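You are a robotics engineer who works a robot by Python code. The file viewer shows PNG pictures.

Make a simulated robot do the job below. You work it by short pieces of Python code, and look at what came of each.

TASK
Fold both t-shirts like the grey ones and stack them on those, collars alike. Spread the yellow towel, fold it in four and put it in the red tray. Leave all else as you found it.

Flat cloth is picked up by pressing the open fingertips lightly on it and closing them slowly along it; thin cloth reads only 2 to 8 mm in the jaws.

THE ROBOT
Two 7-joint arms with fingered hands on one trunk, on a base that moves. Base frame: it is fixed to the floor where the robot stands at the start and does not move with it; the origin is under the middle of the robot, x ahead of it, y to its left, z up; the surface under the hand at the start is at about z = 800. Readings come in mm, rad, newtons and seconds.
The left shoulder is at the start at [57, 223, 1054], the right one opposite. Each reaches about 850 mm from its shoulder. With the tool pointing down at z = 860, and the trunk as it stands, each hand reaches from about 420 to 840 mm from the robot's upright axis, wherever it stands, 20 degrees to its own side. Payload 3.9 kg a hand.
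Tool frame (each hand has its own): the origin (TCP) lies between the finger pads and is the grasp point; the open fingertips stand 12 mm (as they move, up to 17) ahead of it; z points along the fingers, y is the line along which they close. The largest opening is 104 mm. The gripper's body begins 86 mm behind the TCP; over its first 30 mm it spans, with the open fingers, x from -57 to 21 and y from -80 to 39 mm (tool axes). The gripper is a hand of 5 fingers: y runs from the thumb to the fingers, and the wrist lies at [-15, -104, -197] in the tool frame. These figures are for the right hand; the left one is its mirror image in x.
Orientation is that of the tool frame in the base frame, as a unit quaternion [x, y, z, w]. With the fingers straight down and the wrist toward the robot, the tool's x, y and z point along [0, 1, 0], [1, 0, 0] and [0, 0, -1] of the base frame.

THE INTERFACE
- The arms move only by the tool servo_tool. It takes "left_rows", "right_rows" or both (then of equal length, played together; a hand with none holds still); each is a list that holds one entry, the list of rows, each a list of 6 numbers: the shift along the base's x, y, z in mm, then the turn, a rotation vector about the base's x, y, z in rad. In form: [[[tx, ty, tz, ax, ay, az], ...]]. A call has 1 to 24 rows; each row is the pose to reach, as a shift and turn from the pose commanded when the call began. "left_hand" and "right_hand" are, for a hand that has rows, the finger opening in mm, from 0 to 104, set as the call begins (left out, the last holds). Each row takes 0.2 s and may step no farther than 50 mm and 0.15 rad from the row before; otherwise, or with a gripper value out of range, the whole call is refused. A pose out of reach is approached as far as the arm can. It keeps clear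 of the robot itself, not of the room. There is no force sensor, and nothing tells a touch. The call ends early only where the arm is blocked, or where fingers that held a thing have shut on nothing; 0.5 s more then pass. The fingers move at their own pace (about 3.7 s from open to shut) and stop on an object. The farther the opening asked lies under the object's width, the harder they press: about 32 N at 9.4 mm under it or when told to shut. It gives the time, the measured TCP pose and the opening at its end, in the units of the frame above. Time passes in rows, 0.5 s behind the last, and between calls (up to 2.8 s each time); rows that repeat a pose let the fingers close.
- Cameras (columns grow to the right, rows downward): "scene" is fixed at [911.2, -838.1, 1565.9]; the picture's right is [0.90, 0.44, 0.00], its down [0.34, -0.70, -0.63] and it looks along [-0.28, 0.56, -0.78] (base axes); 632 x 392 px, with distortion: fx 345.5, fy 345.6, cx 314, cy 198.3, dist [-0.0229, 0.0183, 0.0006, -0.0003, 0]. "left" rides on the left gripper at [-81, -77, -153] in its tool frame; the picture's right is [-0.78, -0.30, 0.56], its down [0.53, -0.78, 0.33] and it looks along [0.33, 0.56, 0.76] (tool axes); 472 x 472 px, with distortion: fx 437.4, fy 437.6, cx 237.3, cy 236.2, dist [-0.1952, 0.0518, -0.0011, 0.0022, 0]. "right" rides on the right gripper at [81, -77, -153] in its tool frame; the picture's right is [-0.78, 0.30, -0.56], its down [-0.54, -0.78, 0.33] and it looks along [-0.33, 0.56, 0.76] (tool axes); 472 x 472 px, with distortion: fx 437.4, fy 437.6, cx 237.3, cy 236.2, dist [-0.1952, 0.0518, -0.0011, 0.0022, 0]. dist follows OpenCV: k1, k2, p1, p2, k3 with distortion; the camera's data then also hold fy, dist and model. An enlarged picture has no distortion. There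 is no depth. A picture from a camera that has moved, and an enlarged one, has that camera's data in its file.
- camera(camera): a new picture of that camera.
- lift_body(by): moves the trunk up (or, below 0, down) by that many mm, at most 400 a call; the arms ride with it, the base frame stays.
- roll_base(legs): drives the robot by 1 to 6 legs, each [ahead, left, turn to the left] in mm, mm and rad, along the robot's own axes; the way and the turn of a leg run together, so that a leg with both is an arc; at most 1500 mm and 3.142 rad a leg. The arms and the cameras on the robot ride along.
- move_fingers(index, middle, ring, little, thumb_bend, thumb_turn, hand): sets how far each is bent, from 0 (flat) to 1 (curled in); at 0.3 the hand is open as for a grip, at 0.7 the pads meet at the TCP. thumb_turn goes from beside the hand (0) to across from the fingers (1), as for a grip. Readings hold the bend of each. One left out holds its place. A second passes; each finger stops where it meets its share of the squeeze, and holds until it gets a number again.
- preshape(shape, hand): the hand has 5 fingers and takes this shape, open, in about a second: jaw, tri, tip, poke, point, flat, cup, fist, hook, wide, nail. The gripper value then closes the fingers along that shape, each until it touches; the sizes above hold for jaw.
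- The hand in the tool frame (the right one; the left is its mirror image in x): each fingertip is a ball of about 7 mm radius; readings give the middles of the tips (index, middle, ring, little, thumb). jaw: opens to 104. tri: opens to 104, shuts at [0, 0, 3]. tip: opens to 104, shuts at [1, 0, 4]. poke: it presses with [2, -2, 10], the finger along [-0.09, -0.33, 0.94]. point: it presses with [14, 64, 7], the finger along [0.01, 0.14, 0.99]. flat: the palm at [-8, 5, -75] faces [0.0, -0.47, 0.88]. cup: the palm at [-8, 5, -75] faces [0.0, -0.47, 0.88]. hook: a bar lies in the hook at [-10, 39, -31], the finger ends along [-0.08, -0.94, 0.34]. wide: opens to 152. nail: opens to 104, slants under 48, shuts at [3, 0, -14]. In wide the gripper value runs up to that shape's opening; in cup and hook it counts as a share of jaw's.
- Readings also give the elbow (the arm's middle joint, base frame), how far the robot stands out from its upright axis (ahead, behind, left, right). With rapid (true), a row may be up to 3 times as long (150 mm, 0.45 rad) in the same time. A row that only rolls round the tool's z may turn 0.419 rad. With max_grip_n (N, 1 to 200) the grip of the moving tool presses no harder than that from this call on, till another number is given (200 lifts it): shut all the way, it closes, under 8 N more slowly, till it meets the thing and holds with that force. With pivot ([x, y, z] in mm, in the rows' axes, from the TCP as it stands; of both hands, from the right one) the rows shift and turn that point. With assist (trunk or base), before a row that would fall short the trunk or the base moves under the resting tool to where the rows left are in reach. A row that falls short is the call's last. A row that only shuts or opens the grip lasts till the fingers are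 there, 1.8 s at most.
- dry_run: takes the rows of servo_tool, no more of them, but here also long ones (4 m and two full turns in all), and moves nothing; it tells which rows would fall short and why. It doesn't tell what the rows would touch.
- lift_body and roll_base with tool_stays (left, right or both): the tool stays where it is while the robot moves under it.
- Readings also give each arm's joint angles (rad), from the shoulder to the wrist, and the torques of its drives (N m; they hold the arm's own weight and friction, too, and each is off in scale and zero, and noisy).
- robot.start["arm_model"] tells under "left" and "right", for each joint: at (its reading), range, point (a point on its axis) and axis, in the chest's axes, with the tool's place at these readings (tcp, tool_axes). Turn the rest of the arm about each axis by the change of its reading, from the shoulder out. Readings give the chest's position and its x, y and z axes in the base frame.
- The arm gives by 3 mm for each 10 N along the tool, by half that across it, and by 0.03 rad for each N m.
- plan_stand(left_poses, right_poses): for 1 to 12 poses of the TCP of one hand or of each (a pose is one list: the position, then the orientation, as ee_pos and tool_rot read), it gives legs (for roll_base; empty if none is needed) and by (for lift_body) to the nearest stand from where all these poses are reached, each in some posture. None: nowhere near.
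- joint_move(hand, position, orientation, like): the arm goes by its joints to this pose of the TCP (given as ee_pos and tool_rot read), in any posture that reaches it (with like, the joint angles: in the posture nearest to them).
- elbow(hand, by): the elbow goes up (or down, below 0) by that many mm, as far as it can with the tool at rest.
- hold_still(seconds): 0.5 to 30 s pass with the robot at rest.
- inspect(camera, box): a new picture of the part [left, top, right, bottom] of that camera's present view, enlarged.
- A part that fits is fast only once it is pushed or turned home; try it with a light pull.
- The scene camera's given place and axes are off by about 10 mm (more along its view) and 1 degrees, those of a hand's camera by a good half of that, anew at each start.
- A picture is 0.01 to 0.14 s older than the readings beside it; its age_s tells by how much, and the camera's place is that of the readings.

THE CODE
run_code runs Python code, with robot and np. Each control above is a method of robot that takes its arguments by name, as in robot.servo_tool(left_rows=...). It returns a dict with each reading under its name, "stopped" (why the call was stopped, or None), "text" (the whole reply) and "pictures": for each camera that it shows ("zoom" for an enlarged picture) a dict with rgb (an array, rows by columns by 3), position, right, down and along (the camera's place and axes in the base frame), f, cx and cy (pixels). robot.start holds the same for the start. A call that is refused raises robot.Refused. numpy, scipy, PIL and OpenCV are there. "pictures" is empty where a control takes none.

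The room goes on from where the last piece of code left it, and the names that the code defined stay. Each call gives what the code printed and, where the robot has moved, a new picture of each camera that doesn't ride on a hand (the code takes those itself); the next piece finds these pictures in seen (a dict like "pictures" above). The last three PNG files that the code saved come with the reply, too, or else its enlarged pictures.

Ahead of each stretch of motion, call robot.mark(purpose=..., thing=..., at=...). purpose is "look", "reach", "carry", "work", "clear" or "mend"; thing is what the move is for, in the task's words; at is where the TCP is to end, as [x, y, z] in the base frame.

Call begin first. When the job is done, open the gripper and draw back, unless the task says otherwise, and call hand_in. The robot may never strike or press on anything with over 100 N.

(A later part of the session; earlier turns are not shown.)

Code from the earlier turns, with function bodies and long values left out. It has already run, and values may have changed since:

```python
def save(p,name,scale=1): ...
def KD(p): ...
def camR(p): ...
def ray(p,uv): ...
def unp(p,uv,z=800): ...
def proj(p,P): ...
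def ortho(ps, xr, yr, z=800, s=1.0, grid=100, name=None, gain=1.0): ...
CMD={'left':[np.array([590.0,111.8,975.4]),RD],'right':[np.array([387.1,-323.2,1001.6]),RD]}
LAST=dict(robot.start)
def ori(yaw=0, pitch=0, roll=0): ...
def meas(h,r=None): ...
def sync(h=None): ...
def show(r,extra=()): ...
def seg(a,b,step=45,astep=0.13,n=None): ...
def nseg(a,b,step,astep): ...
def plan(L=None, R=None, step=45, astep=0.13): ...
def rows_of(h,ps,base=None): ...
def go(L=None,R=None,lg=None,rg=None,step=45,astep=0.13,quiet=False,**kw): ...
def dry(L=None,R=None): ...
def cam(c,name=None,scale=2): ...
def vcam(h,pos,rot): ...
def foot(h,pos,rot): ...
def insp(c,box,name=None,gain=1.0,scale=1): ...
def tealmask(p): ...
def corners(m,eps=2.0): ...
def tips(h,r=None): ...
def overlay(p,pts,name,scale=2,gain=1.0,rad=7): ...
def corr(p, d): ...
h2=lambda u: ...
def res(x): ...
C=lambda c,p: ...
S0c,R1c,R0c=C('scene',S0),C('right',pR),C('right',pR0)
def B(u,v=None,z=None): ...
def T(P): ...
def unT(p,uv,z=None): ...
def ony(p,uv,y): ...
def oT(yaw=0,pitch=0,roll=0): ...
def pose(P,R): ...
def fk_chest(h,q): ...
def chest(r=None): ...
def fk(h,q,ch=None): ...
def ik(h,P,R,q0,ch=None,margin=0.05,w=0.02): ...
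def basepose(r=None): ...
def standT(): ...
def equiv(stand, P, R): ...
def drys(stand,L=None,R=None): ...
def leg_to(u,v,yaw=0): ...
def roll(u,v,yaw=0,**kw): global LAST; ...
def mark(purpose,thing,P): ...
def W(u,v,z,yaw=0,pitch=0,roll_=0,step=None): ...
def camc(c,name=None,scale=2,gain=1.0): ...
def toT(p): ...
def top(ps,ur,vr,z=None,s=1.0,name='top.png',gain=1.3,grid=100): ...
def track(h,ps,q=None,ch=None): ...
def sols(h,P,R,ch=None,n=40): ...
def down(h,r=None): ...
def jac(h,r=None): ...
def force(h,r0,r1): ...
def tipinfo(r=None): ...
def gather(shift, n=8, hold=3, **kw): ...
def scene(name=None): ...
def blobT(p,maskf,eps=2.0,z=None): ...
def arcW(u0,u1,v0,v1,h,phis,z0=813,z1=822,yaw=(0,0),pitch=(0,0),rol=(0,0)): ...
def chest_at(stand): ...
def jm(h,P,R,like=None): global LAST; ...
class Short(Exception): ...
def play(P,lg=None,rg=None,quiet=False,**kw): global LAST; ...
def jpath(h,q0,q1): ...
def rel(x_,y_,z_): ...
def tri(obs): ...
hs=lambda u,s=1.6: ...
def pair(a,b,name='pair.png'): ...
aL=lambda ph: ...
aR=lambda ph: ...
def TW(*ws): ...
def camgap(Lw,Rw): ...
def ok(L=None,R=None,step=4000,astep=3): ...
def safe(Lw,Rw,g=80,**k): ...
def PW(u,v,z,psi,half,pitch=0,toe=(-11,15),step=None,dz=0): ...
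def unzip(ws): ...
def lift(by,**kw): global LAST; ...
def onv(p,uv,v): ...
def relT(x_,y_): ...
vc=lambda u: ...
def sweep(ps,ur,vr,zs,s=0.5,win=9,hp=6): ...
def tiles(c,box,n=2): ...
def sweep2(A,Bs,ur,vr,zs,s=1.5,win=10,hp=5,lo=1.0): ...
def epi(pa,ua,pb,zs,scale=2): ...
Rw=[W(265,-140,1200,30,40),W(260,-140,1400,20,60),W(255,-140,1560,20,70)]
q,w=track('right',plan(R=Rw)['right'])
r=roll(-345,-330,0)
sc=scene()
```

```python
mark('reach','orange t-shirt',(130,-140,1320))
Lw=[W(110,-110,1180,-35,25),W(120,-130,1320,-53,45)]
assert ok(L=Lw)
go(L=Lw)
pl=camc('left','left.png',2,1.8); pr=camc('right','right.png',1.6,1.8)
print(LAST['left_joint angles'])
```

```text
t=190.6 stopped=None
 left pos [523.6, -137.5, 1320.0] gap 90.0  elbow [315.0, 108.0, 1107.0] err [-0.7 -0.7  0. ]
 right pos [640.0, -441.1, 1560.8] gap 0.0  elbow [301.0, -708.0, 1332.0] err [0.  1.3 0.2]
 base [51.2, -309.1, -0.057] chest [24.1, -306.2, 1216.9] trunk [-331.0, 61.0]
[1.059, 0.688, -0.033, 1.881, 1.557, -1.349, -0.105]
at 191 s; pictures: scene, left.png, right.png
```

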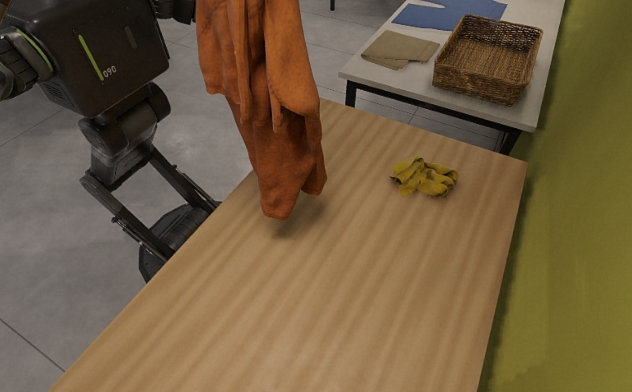

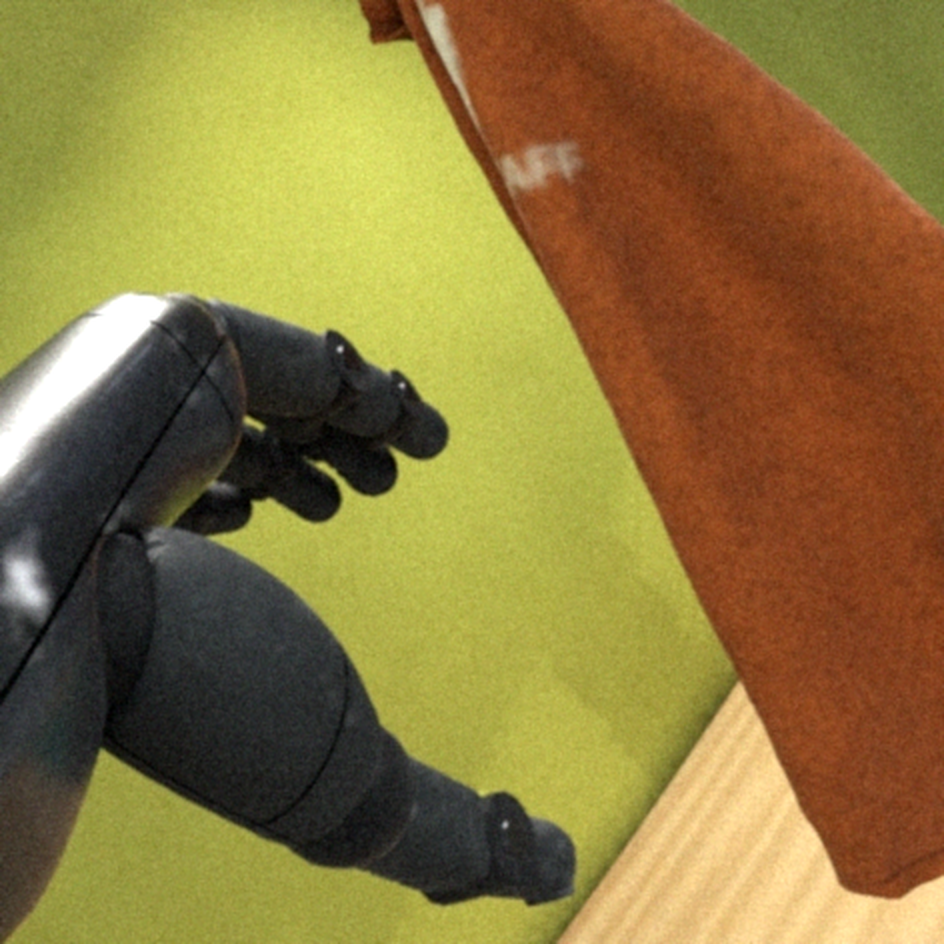

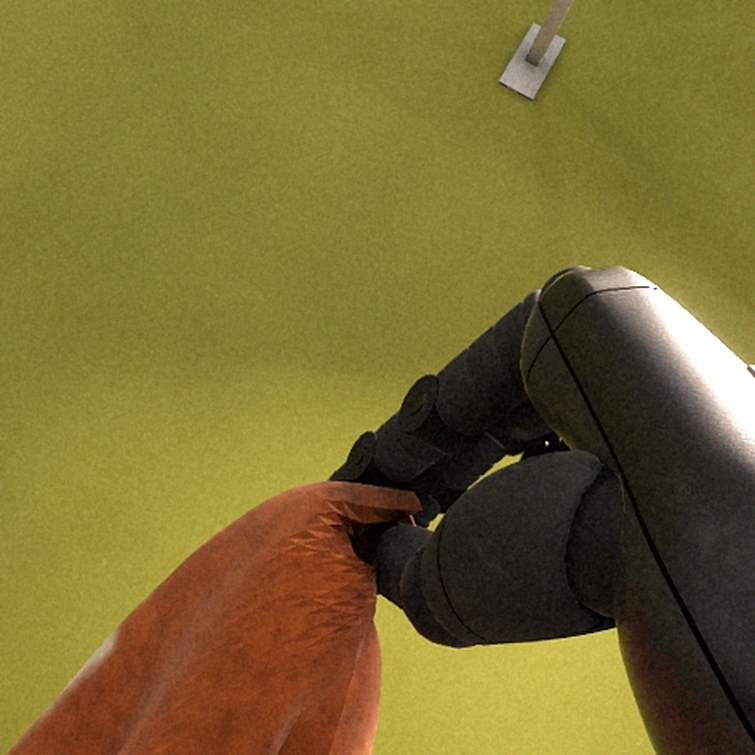

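```python
def onu(p,uv,u):
    q=toT(p); d=ray(q,uv);o=q['position'];return o+d*((u-o[0])/d[:,0])[:,None]
print('plate',onu(pr,hs([(533,62)]),785).round(),'camera',T(S0c['position']).round())
for u_ in(750,700,650): print(onu(pr,hs([(560,3)]),u_).round())
Rw=[W(300,-530,1430,20,60)]
assert ok(R=Rw)
mark('work','orange t-shirt',(300,-530,1430))
go(R=Rw,step=22)
za=C('scene',insp('scene',[170,0,400,200],'z1.png',1.5,2))
zb=C('scene',insp('scene',[170,120,400,320],'z2.png',1.5,2))
```

```text
plate [[ 785. -385. 2223.]] camera [ 545. -804. 1576.]
[[ 750. -377. 2306.]]
[[ 700. -380. 2250.]]
[[ 650. -382. 2195.]]
t=193.4 stopped=None
 left pos [523.6, -137.7, 1320.0] gap 90.0  elbow [315.0, 108.0, 1107.0] err [-0.7 -0.9  0. ]
 right pos [681.6, -545.4, 1430.1] gap 0.0  elbow [265.0, -773.0, 1273.0] err [1.  1.2 0.1]
 base [51.2, -309.1, -0.057] chest [24.1, -306.8, 1217.5] trunk [-331.0, 61.0]
at 194 s; pictures: scene, z1.png, z2.png
```

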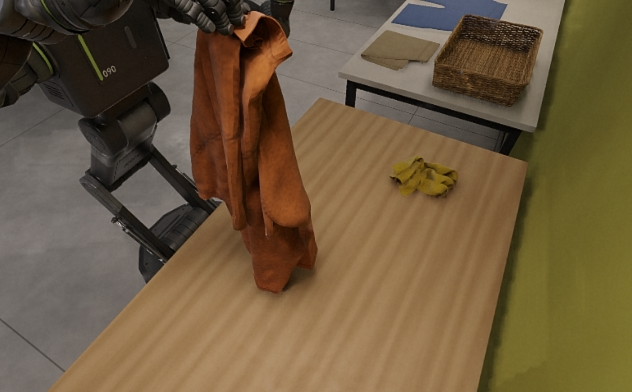

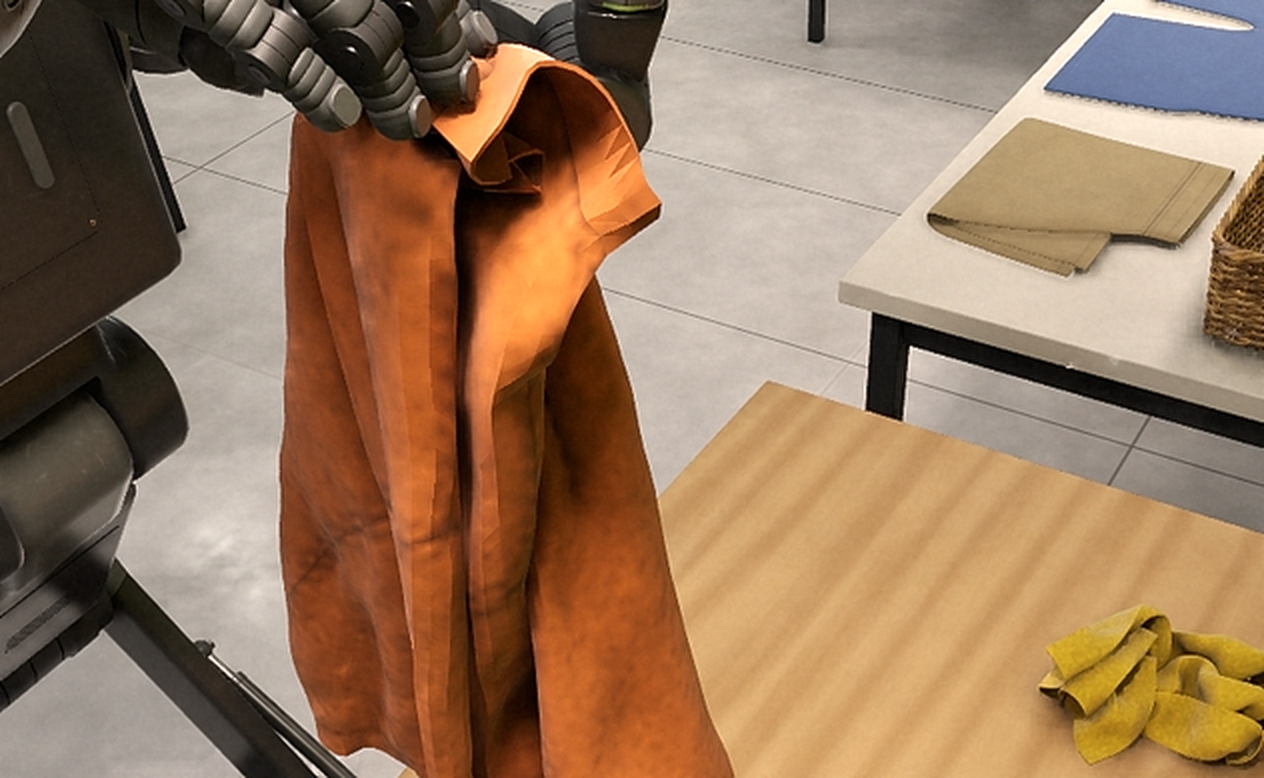

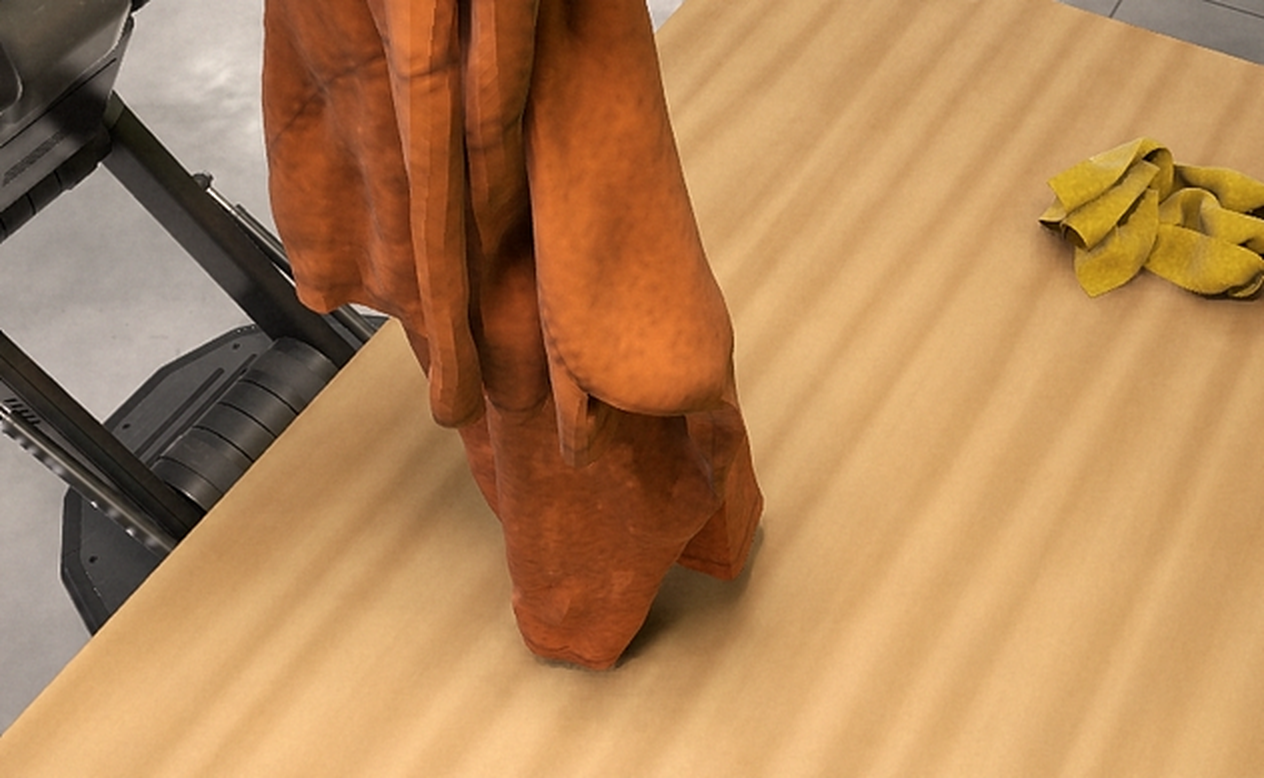

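```python
print(proj(pl,S0c['position'])*2)
Rw=[W(300,-560,1490,20,60),W(300,-860,1480,20,60,step=35),W(300,-870,1430,20,55,step=25),W(305,-800,1380,20,52),W(315,-600,1170,20,35),W(325,-400,970,20,15),W(330,-270,850,20,5)]
assert ok(R=Rw)
q,w=track('right',plan(R=Rw)['right']); print(q,w)
mark('work','orange t-shirt',(330,-270,850))
go(R=Rw,step=32)
print(LAST['right_joint angles'])
za=C('scene',insp('scene',[170,150,430,391],'z1.png',1.5,2))
```

```text
[[516.92  41.03]]
right hand would fall short: row 10, 11, 12, 13 (row 10: joint 4 at its end (1 is at the shoulder); short by 19.0 mm and 0.0 rad; another posture of the arm reaches the last pose; with assist the robot looks for a place from which the rows are in reach)
Traceback (most recent call last):
  File "code71", line 4, in <module>
    assert ok(R=Rw)
           ~~^^^^^^
AssertionError
at 196 s; pictures: scene
```

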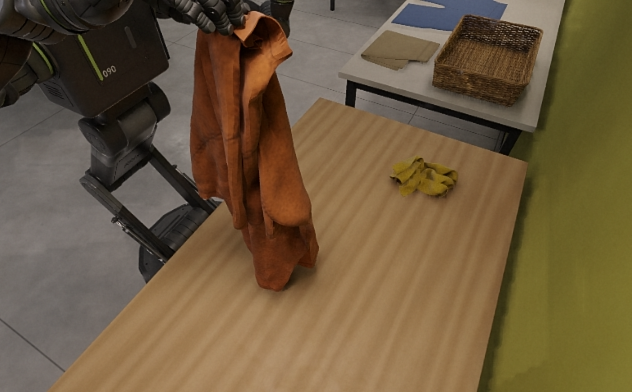

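```python
def ok(L=None,R=None):
    f=lambda Ws:None if Ws is None else [w if w is None else tuple(w[:2]) for w in Ws]
    P=plan(f(L),f(R),step=4000,astep=3)
    t=robot.dry_run(**{h+'_rows':[rows_of(h,P[h])] for h in P})['text']
    g='fall short' not in t
    if not g: print(' | '.join(l for l in t.split('\n') if 'fingertips' not in l)[:700])
    return g
Rw=[W(290,-570,1485,18,60),W(270,-840,1475,12,60,step=35),W(270,-850,1425,12,55,step=25),W(278,-790,1375,14,52),W(295,-600,1175,18,35),W(315,-400,975,20,15),W(325,-270,855,20,5)]
assert ok(R=Rw)
q,w=track('right',plan(R=Rw)['right']); print(q,w)
mark('work','orange t-shirt',(325,-270,855))
go(R=Rw,step=32)
print(LAST['right_joint angles'])
za=C('scene',insp('scene',[170,150,430,391],'z1.png',1.5,2))
```

```text
[ 1.26 -0.1  -1.52  0.56  0.96 -0.67  0.54] 0.12318504467417082
t=205.4 stopped=None
 left pos [523.4, -137.5, 1320.0] gap 90.0  elbow [316.0, 108.0, 1107.0] err [-0.9 -0.7  0. ]
 right pos [720.9, -287.2, 855.0] gap 0.0  elbow [359.0, -499.0, 1111.0] err [0.1 1.3 0. ]
 base [51.2, -309.1, -0.057] chest [24.7, -305.2, 1216.1] trunk [-331.0, 61.0]
[1.251, -0.093, -1.475, 0.592, 0.908, -0.693, 0.553]
at 206 s; pictures: scene, z1.png
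```

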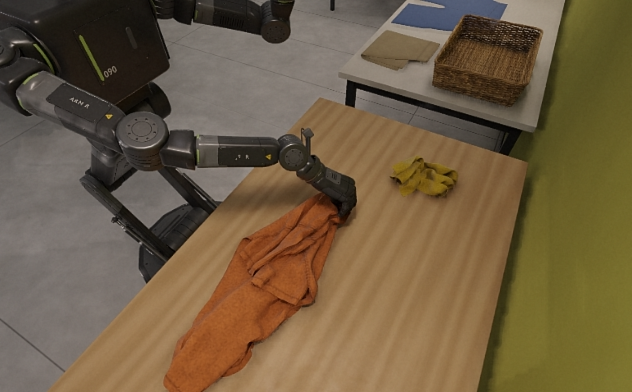

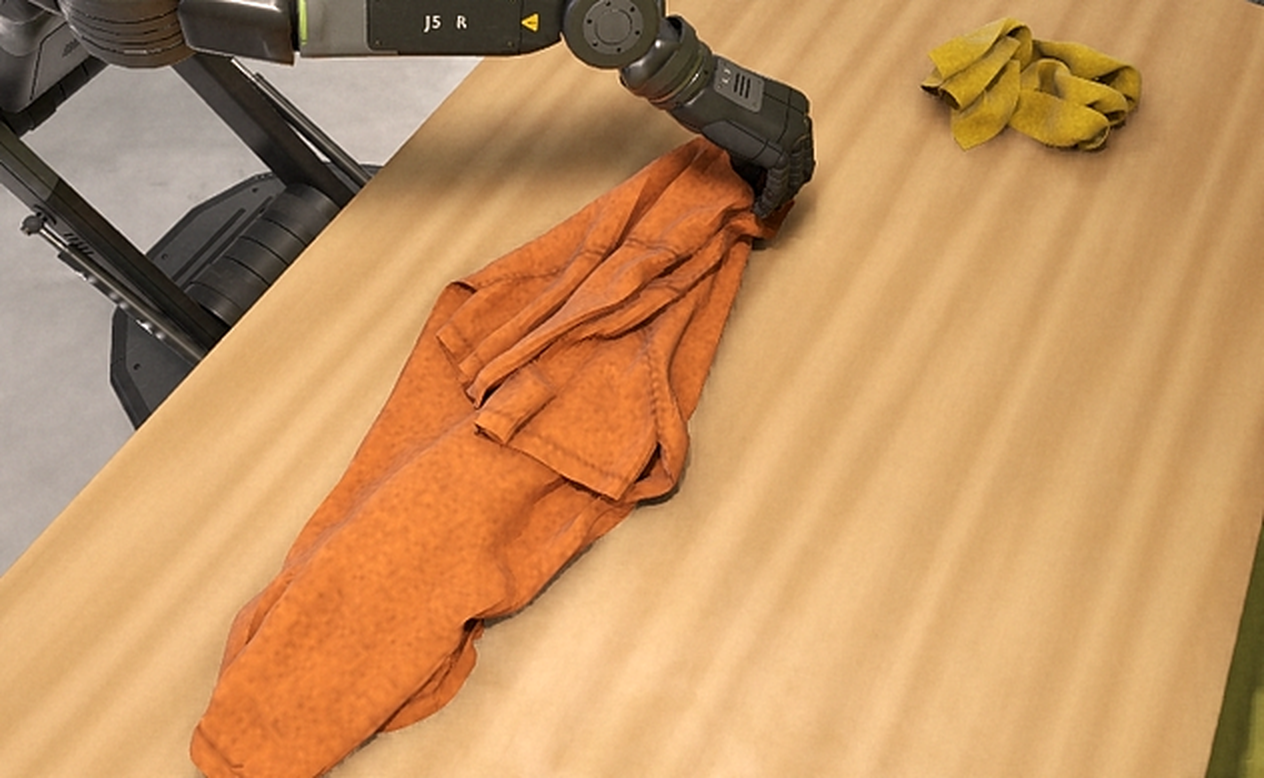

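```python
mark('clear','orange t-shirt',(270,-420,980))
Rw=[W(325,-270,850,20,3,step=1.2),W(325,-270,900,20,0,step=25),W(250,-440,1000,20,0)]
assert ok(R=Rw)
go(R=Rw,rg=44)
pr=camc('right','right.png',2,1.8)
za=C('scene',insp('scene',[225,185,355,315],'z1.png',1.5,2))
top([scene()],(50,500),(-950,-180),s=1.6,grid=50,z=820);
```

```text
t=208.7 stopped=None
 left pos [524.2, -136.6, 1319.5] gap 90.0  elbow [315.0, 108.0, 1107.0] err [-0.1  0.2 -0.5]
 right pos [637.0, -451.4, 1000.7] gap 45.4  elbow [323.0, -709.0, 1177.0] err [1.  2.5 0.7]
 base [51.2, -309.1, -0.057] chest [24.6, -305.7, 1216.3] trunk [-331.0, 61.0]
at 209 s; pictures: scene, right.png, z1.png, top.png
```

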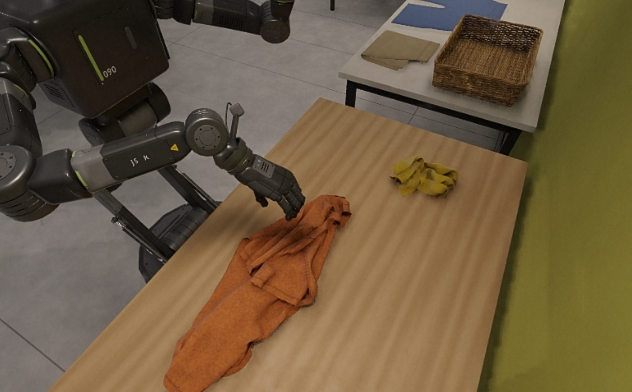

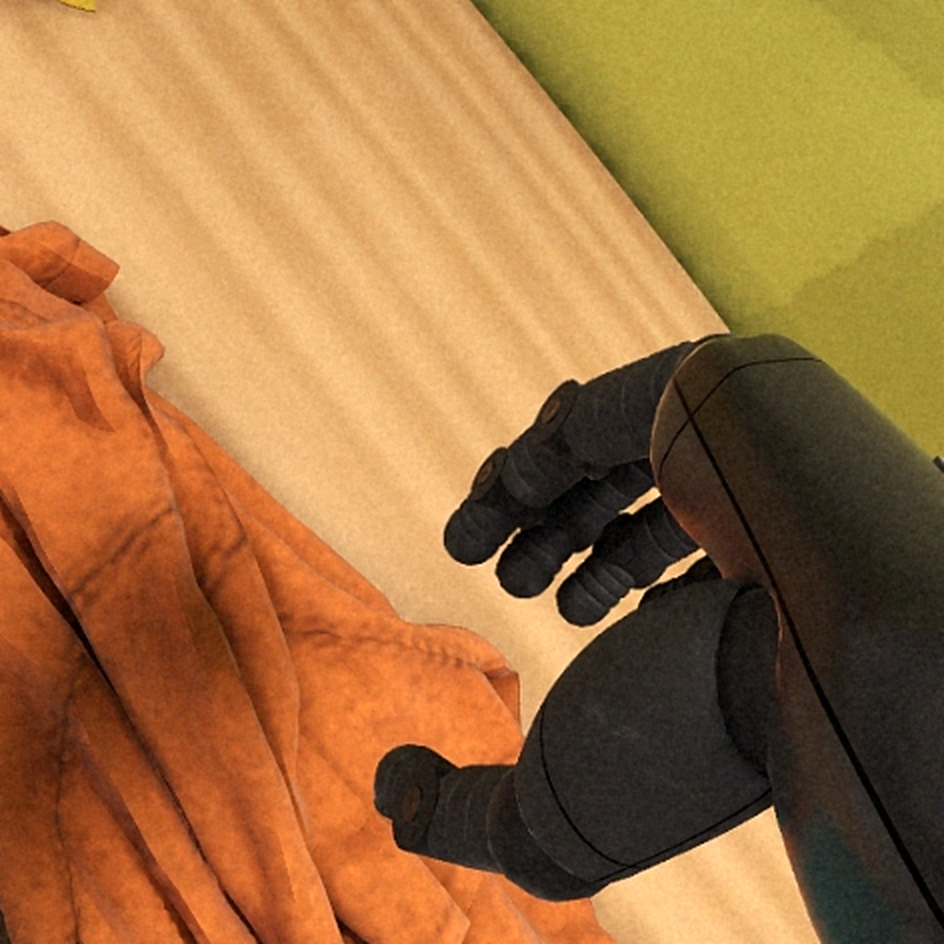

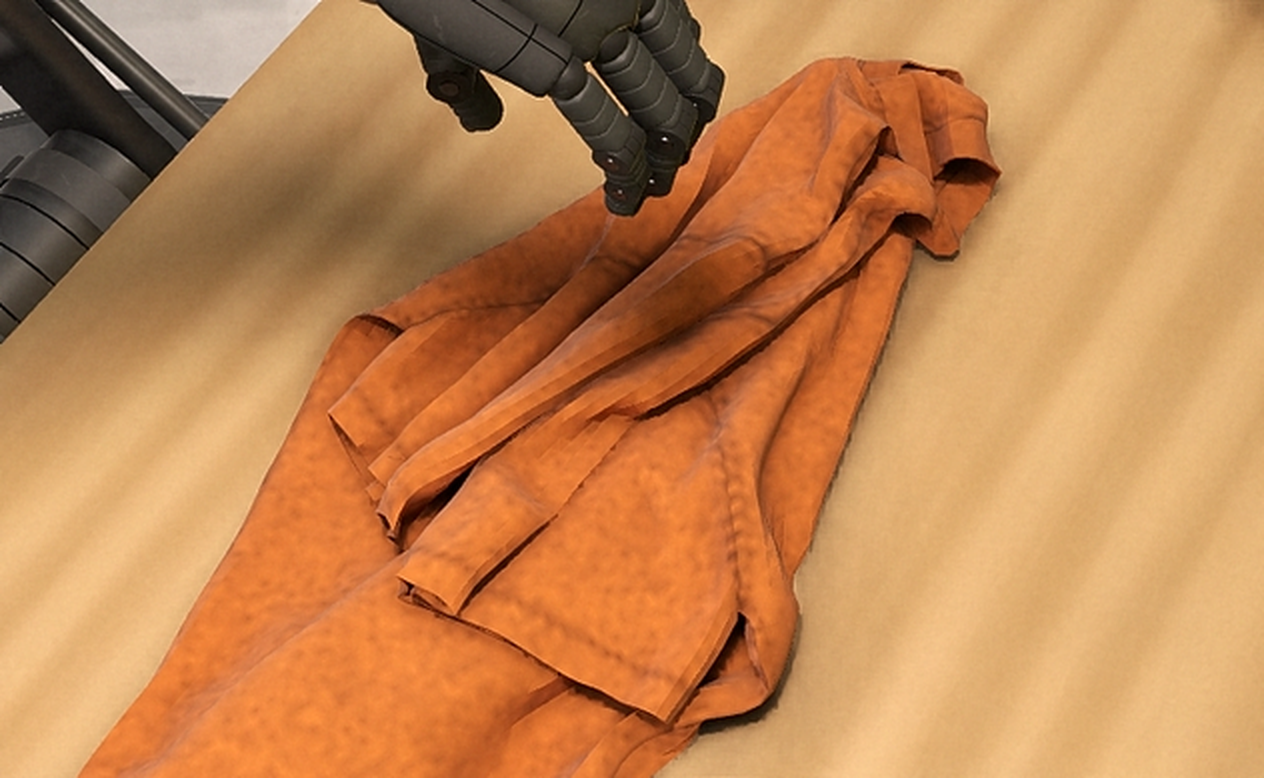

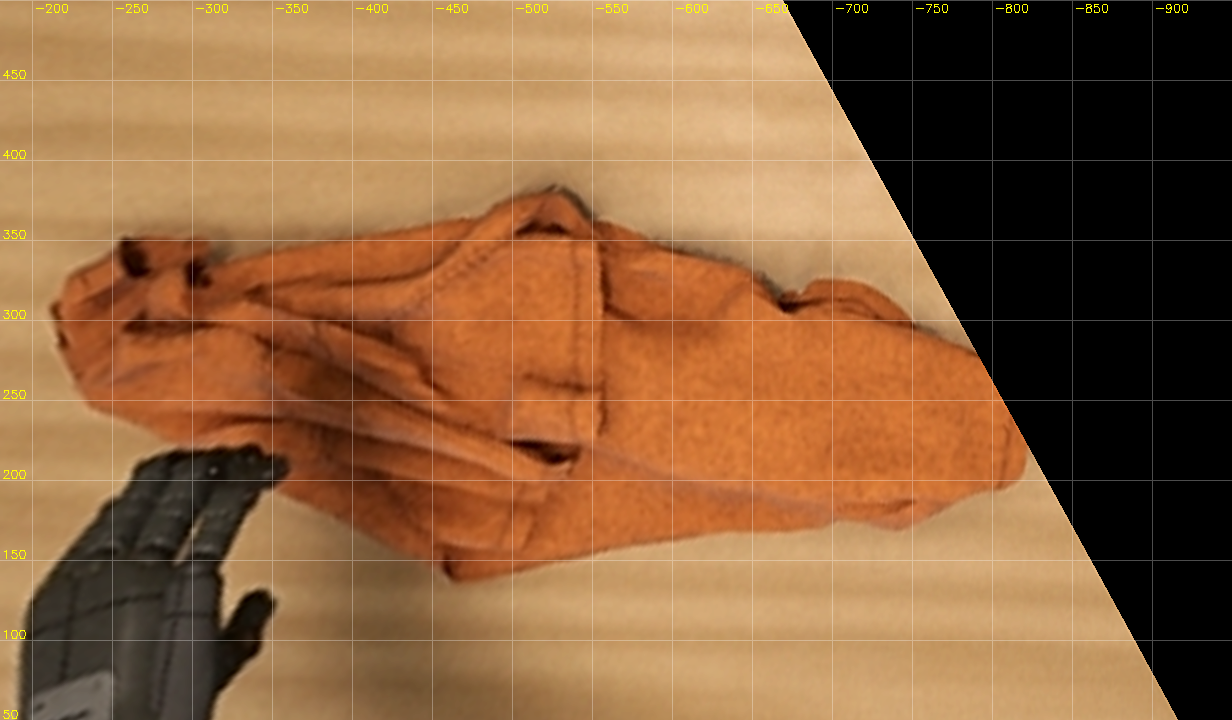

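```python
zs1=C('scene',insp('scene',[275,200,335,250],'z1.png',1.6,2))
zr1=C('right',insp('right',[10,190,170,350],'z2.png',2.0,2))
for n,a,b in[('nearFarEdge',(775,255),(178,512)),('nearNearEdge',(680,238),(75,590)),('farEdge',(768,328),(243,540)),('farArmpit',(738,612),(490,672))]:
    print(n,tri([(za,h2(a)),(pr,h2(b))]))
```

```text
nearFarEdge (array([ 291.1, -363.8,  844.8]), [2.4, 2.4])
nearNearEdge (array([ 244.6, -363.4,  827.7]), [0.3, 0.3])
farEdge (array([ 305.7, -390.7,  837.9]), [0.8, 0.8])
farArmpit (array([ 357. , -507.7,  834.6]), [0.4, 0.4])
at 209 s; pictures: z1.png, z2.png
```

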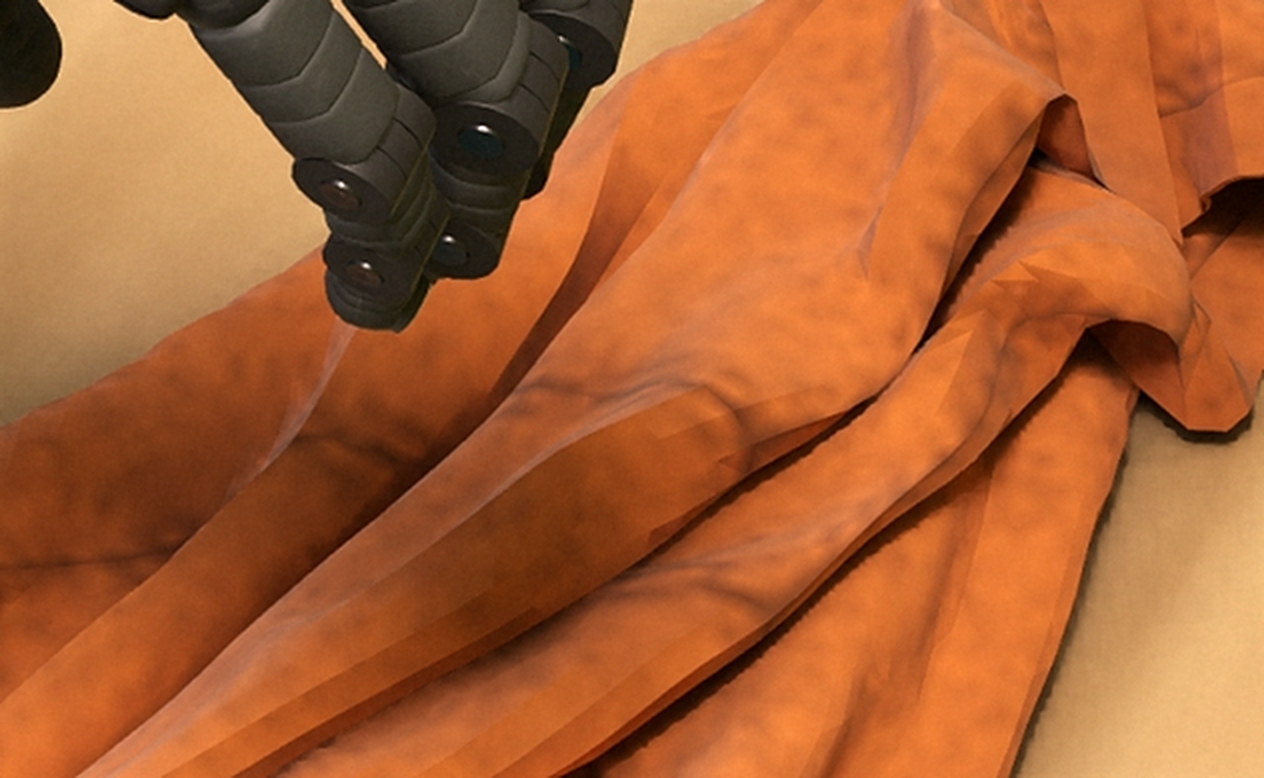

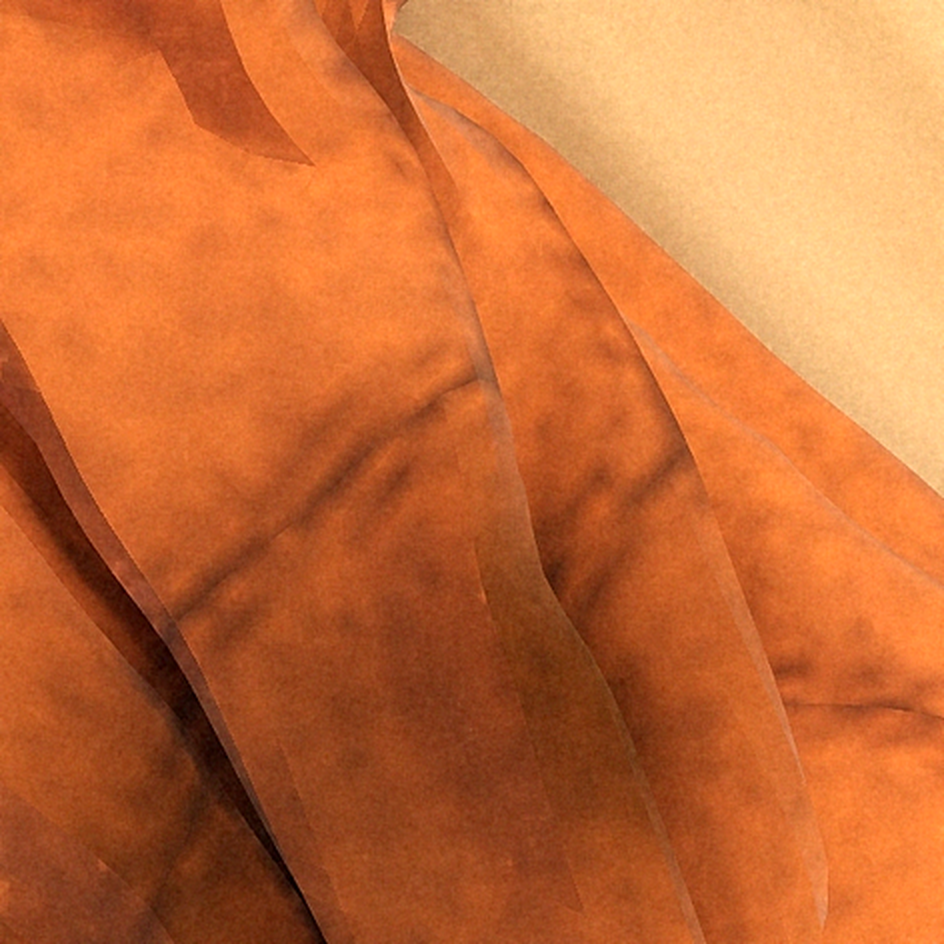

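```python
pl=camc('left'); print(overlay(pl,[S0c['position']],'left.png',1.6,1.8,rad=40))
for st in((-230,-430,10),(-250,-450,15)):
    drys(st,L=TW(W(272,-365,900,-25),W(272,-365,838,-25),W(150,-380,900,-55,10)),R=TW(W(250,-600,1000,20),W(250,-600,1000,20),W(305,-392,832,0)))
    drys(st,L=TW(W(120,-420,1000,-65,25),W(120,-480,1480,-60,60)),R=TW(W(490,-420,1000,45,25),W(490,-480,1480,45,60)))
```

```text
[[259.03  19.99]]
(-230, -430, 10) every row is in reach
(-230, -430, 10) every row is in reach
(-250, -450, 15) every row is in reach
(-250, -450, 15) every row is in reach
at 209 s; pictures: scene, left.png
```

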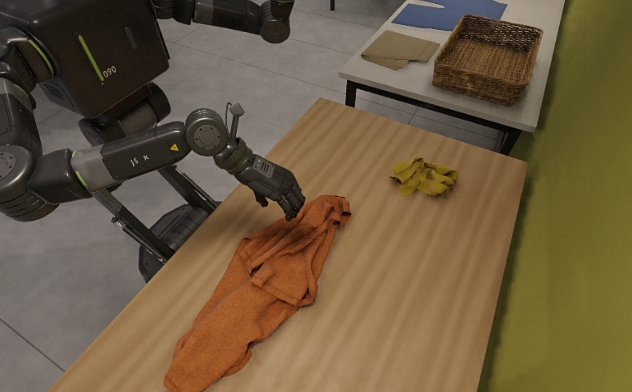

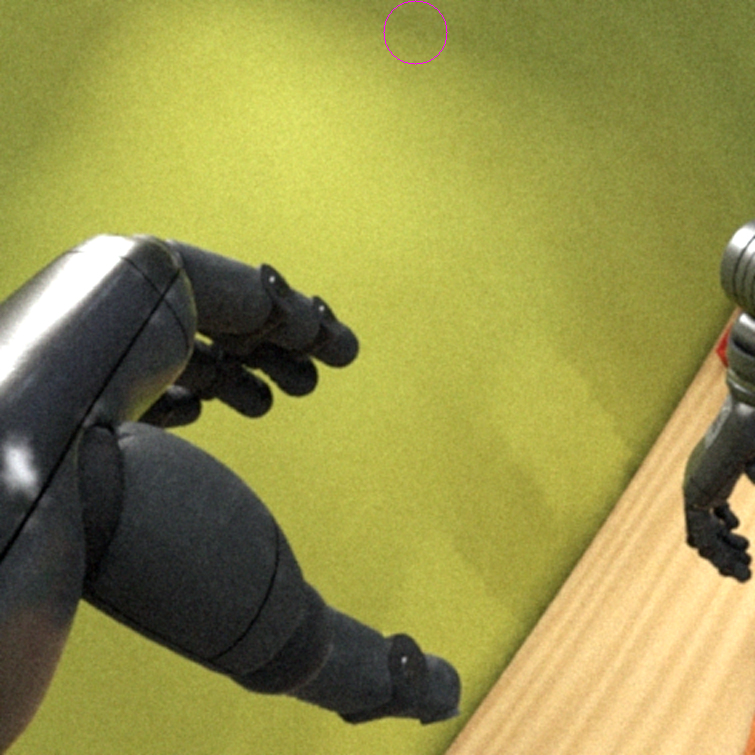

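```python
mark('reach','orange t-shirt',(276,-362,845))
r=roll(-230,-430,10); assert not r['stopped']
print([T(CMD[h][0]).round() for h in CMD])
Lw=[W(250,-300,1050,-30,18),W(276,-362,880,-25,8)];Rw=[W(340,-580,990,35),W(340,-580,960,35)]
assert safe(Lw,Rw)
go(L=Lw,R=Rw,lg=38,rg=36)
pl=camc('left'); t=tips('left').copy(); t[:,2]-=42; overlay(pl,t,'left.png',1.6,1.8)
pr=camc('right','right.png',1.6,1.8); pair('left.png','right.png'); print(T(t).round())
insp('scene',[250,180,370,270],'z1.png',1.6,2);
```

```text
t=210.8 stopped=None
 left pos [592.9, -164.6, 1320.2] gap 90.0  elbow [346.0, 41.0, 1107.0] err [0. 0. 0.]
 right pos [758.1, -455.1, 1000.5] gap 45.4  elbow [494.0, -763.0, 1177.0] err [0. 0. 0.]
 base [154.1, -417.2, 0.118] chest [130.7, -416.9, 1216.3] trunk [-331.0, 61.0]
stand (array([-233.2, -431.6]), np.float64(10.11))
[array([ 190., -154., 1320.]), array([ 372., -434., 1000.])]
t=214.3 stopped=None
 left pos [666.8, -377.2, 880.6] gap 37.4  elbow [345.0, -105.0, 973.0] err [0.3 0.3 0.6]
 right pos [718.2, -599.9, 959.2] gap 34.9  elbow [415.0, -873.0, 1166.0] err [ 0.6 -1.  -0.8]
 base [154.0, -417.2, 0.118] chest [130.3, -419.0, 1216.2] trunk [-331.0, 61.0]
[[ 298. -378.  838.]
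 [ 304. -363.  838.]
 [ 312. -348.  842.]
 [ 319. -335.  854.]
 [ 253. -351.  832.]]
at 214 s; pictures: scene, right.png, pair.png, z1.png
```

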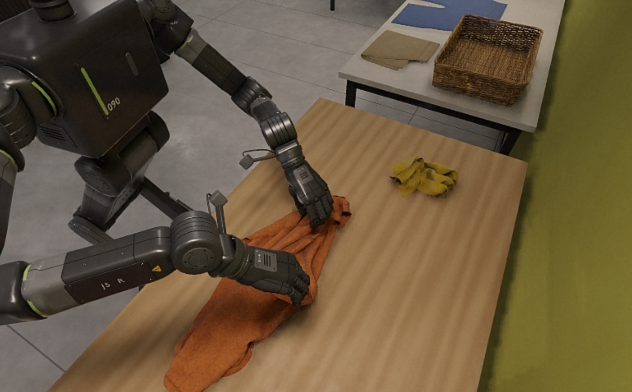

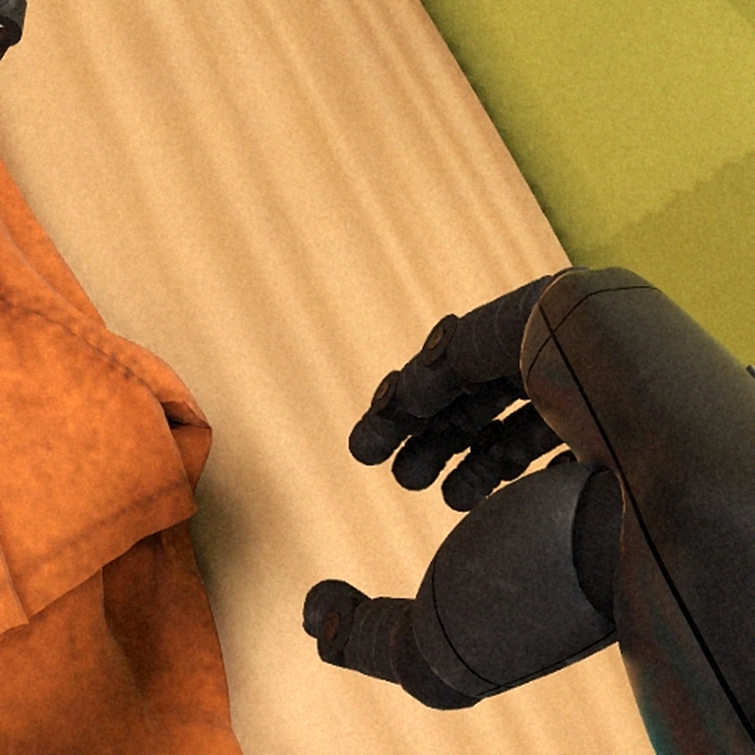

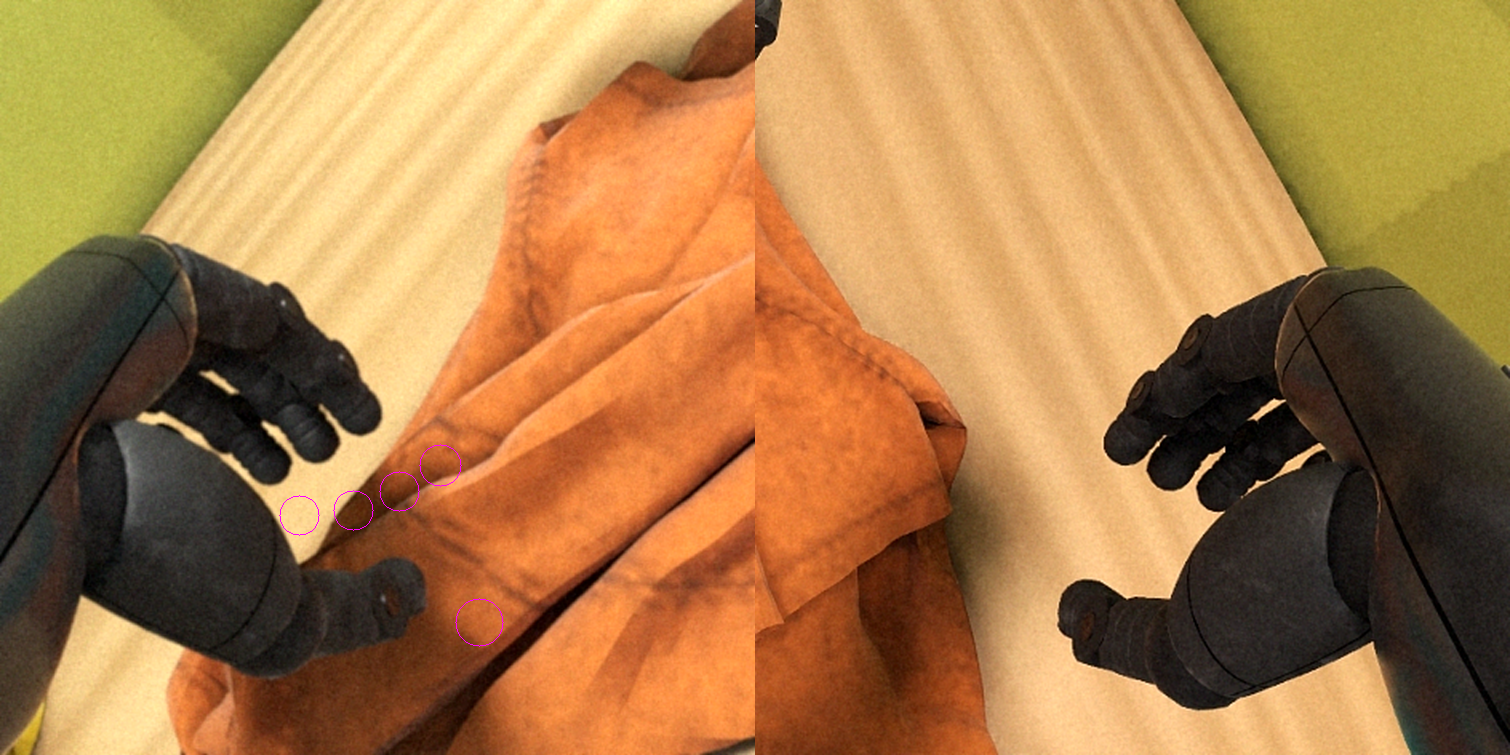

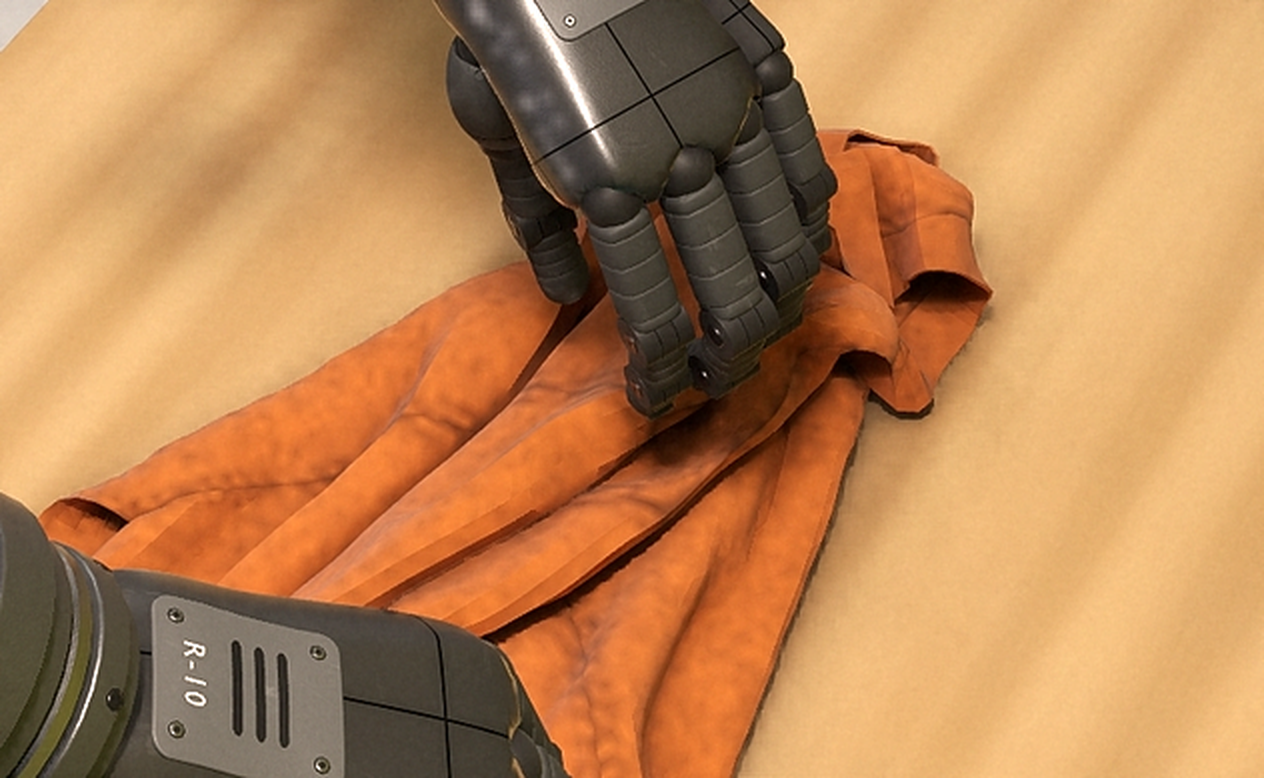

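```python
go(L=[W(275,-362,843,-25,8)],step=13,quiet=True)
P=plan(L=[W(275,-362,837,-25,4,step=0.9),W(275,-362,837,-25,4),W(275,-362,837,-25,4),W(275,-362,837,-25,4)]); play(P,lg=0,quiet=True); tipinfo()
mark('work','orange t-shirt',(170,-345,895))
Lw=[W(268,-360,870,-28,8,step=12),W(215,-350,900,-45,12,step=20),W(175,-345,895,-58,12,step=20)]
assert ok(L=Lw); go(L=Lw)
pl=camc('left','left.png',1.6,1.8)
za=C('scene',insp('scene',[225,170,365,300],'z1.png',1.6,2))
```

```text
left tcp [ 275.4 -362.2  837.4] tips z [826.2 826.8 831.3 843.7 827.6] bend [0.69, 0.7, 0.72, 0.72, 0.7, 1.0] gap 0.0 tq [14.2, -0.82, 4.81, 4.44, -0.21, 0.83, -0.02]
right tcp [ 340.6 -581.2  959.1] tips z [948.3 948.2 952.3 963.8 949.5] bend [0.56, 0.56, 0.56, 0.56, 0.57, 1.0] gap 34.9 tq [14.13, 0.81, 6.83, 0.33, -0.1, 0.63, -0.06]
t=220.5 stopped=None
 left pos [567.0, -354.2, 896.1] gap 0.0  elbow [302.0, -15.0, 990.0] err [0.3 0.4 1.1]
 right pos [718.3, -599.9, 959.0] gap 34.9  elbow [415.0, -873.0, 1166.0] err [ 0.7 -1.  -1. ]
 base [154.0, -417.1, 0.118] chest [130.0, -418.5, 1216.2] trunk [-331.0, 61.0]
at 221 s; pictures: scene, left.png, z1.png
```

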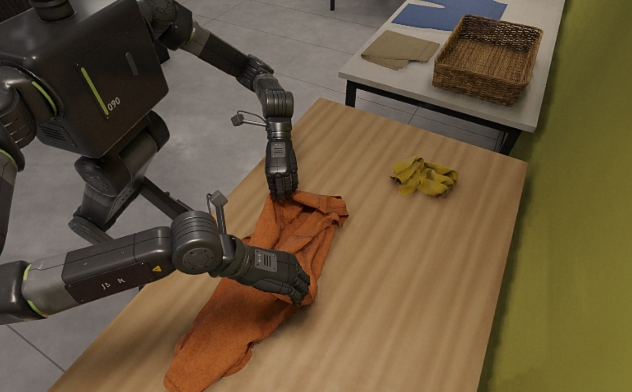

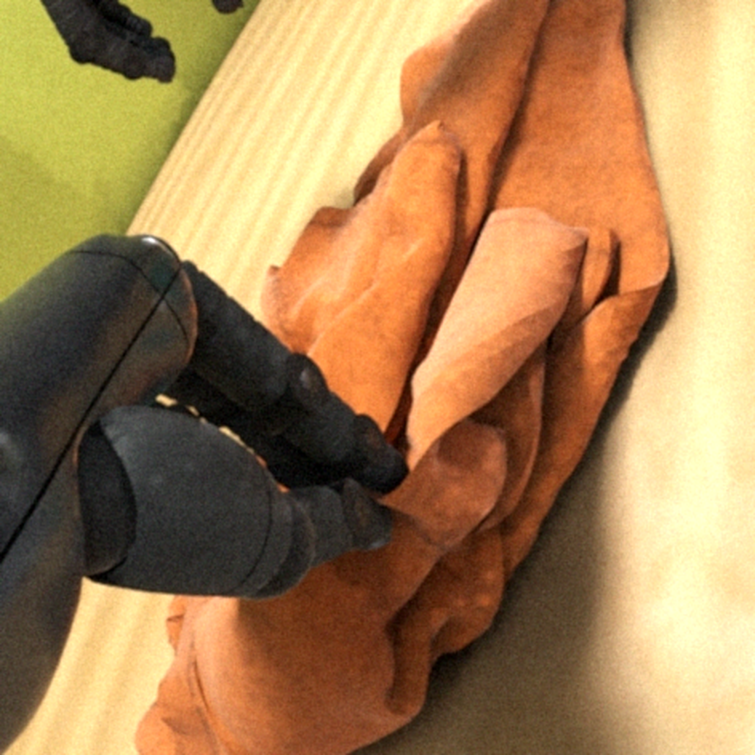

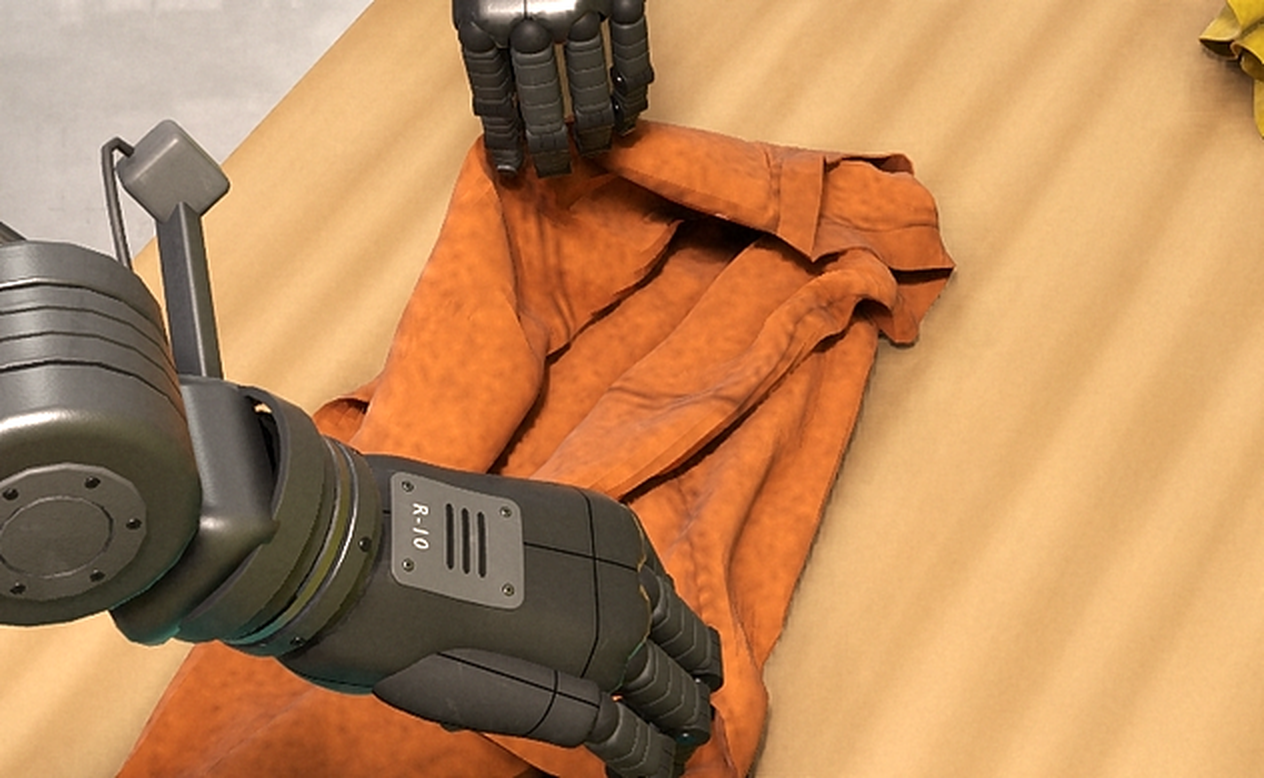

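```python
mark('reach','orange t-shirt',(295,-388,835))
Lw=[W(120,-325,900,-68,12),W(65,-310,900,-75,12)];Rw=[W(340,-540,940,20),W(320,-450,915,5)]
assert safe(Lw,Rw); go(L=Lw,R=Rw,step=22)
pr=camc('right','right.png',2,1.8)
za=C('scene',insp('scene',[245,170,365,270],'z1.png',1.6,2))
```

```text
t=223.1 stopped=None
 left pos [458.9, -312.5, 899.9] gap 0.0  elbow [241.0, 49.0, 1015.0] err [-0.   0.8 -0.1]
 right pos [705.9, -468.7, 914.6] gap 34.9  elbow [480.0, -766.0, 1122.0] err [ 0.6 -0.8 -0.4]
 base [154.0, -417.1, 0.118] chest [129.8, -417.1, 1215.6] trunk [-331.0, 61.0]
at 223 s; pictures: scene, right.png, z1.png
```

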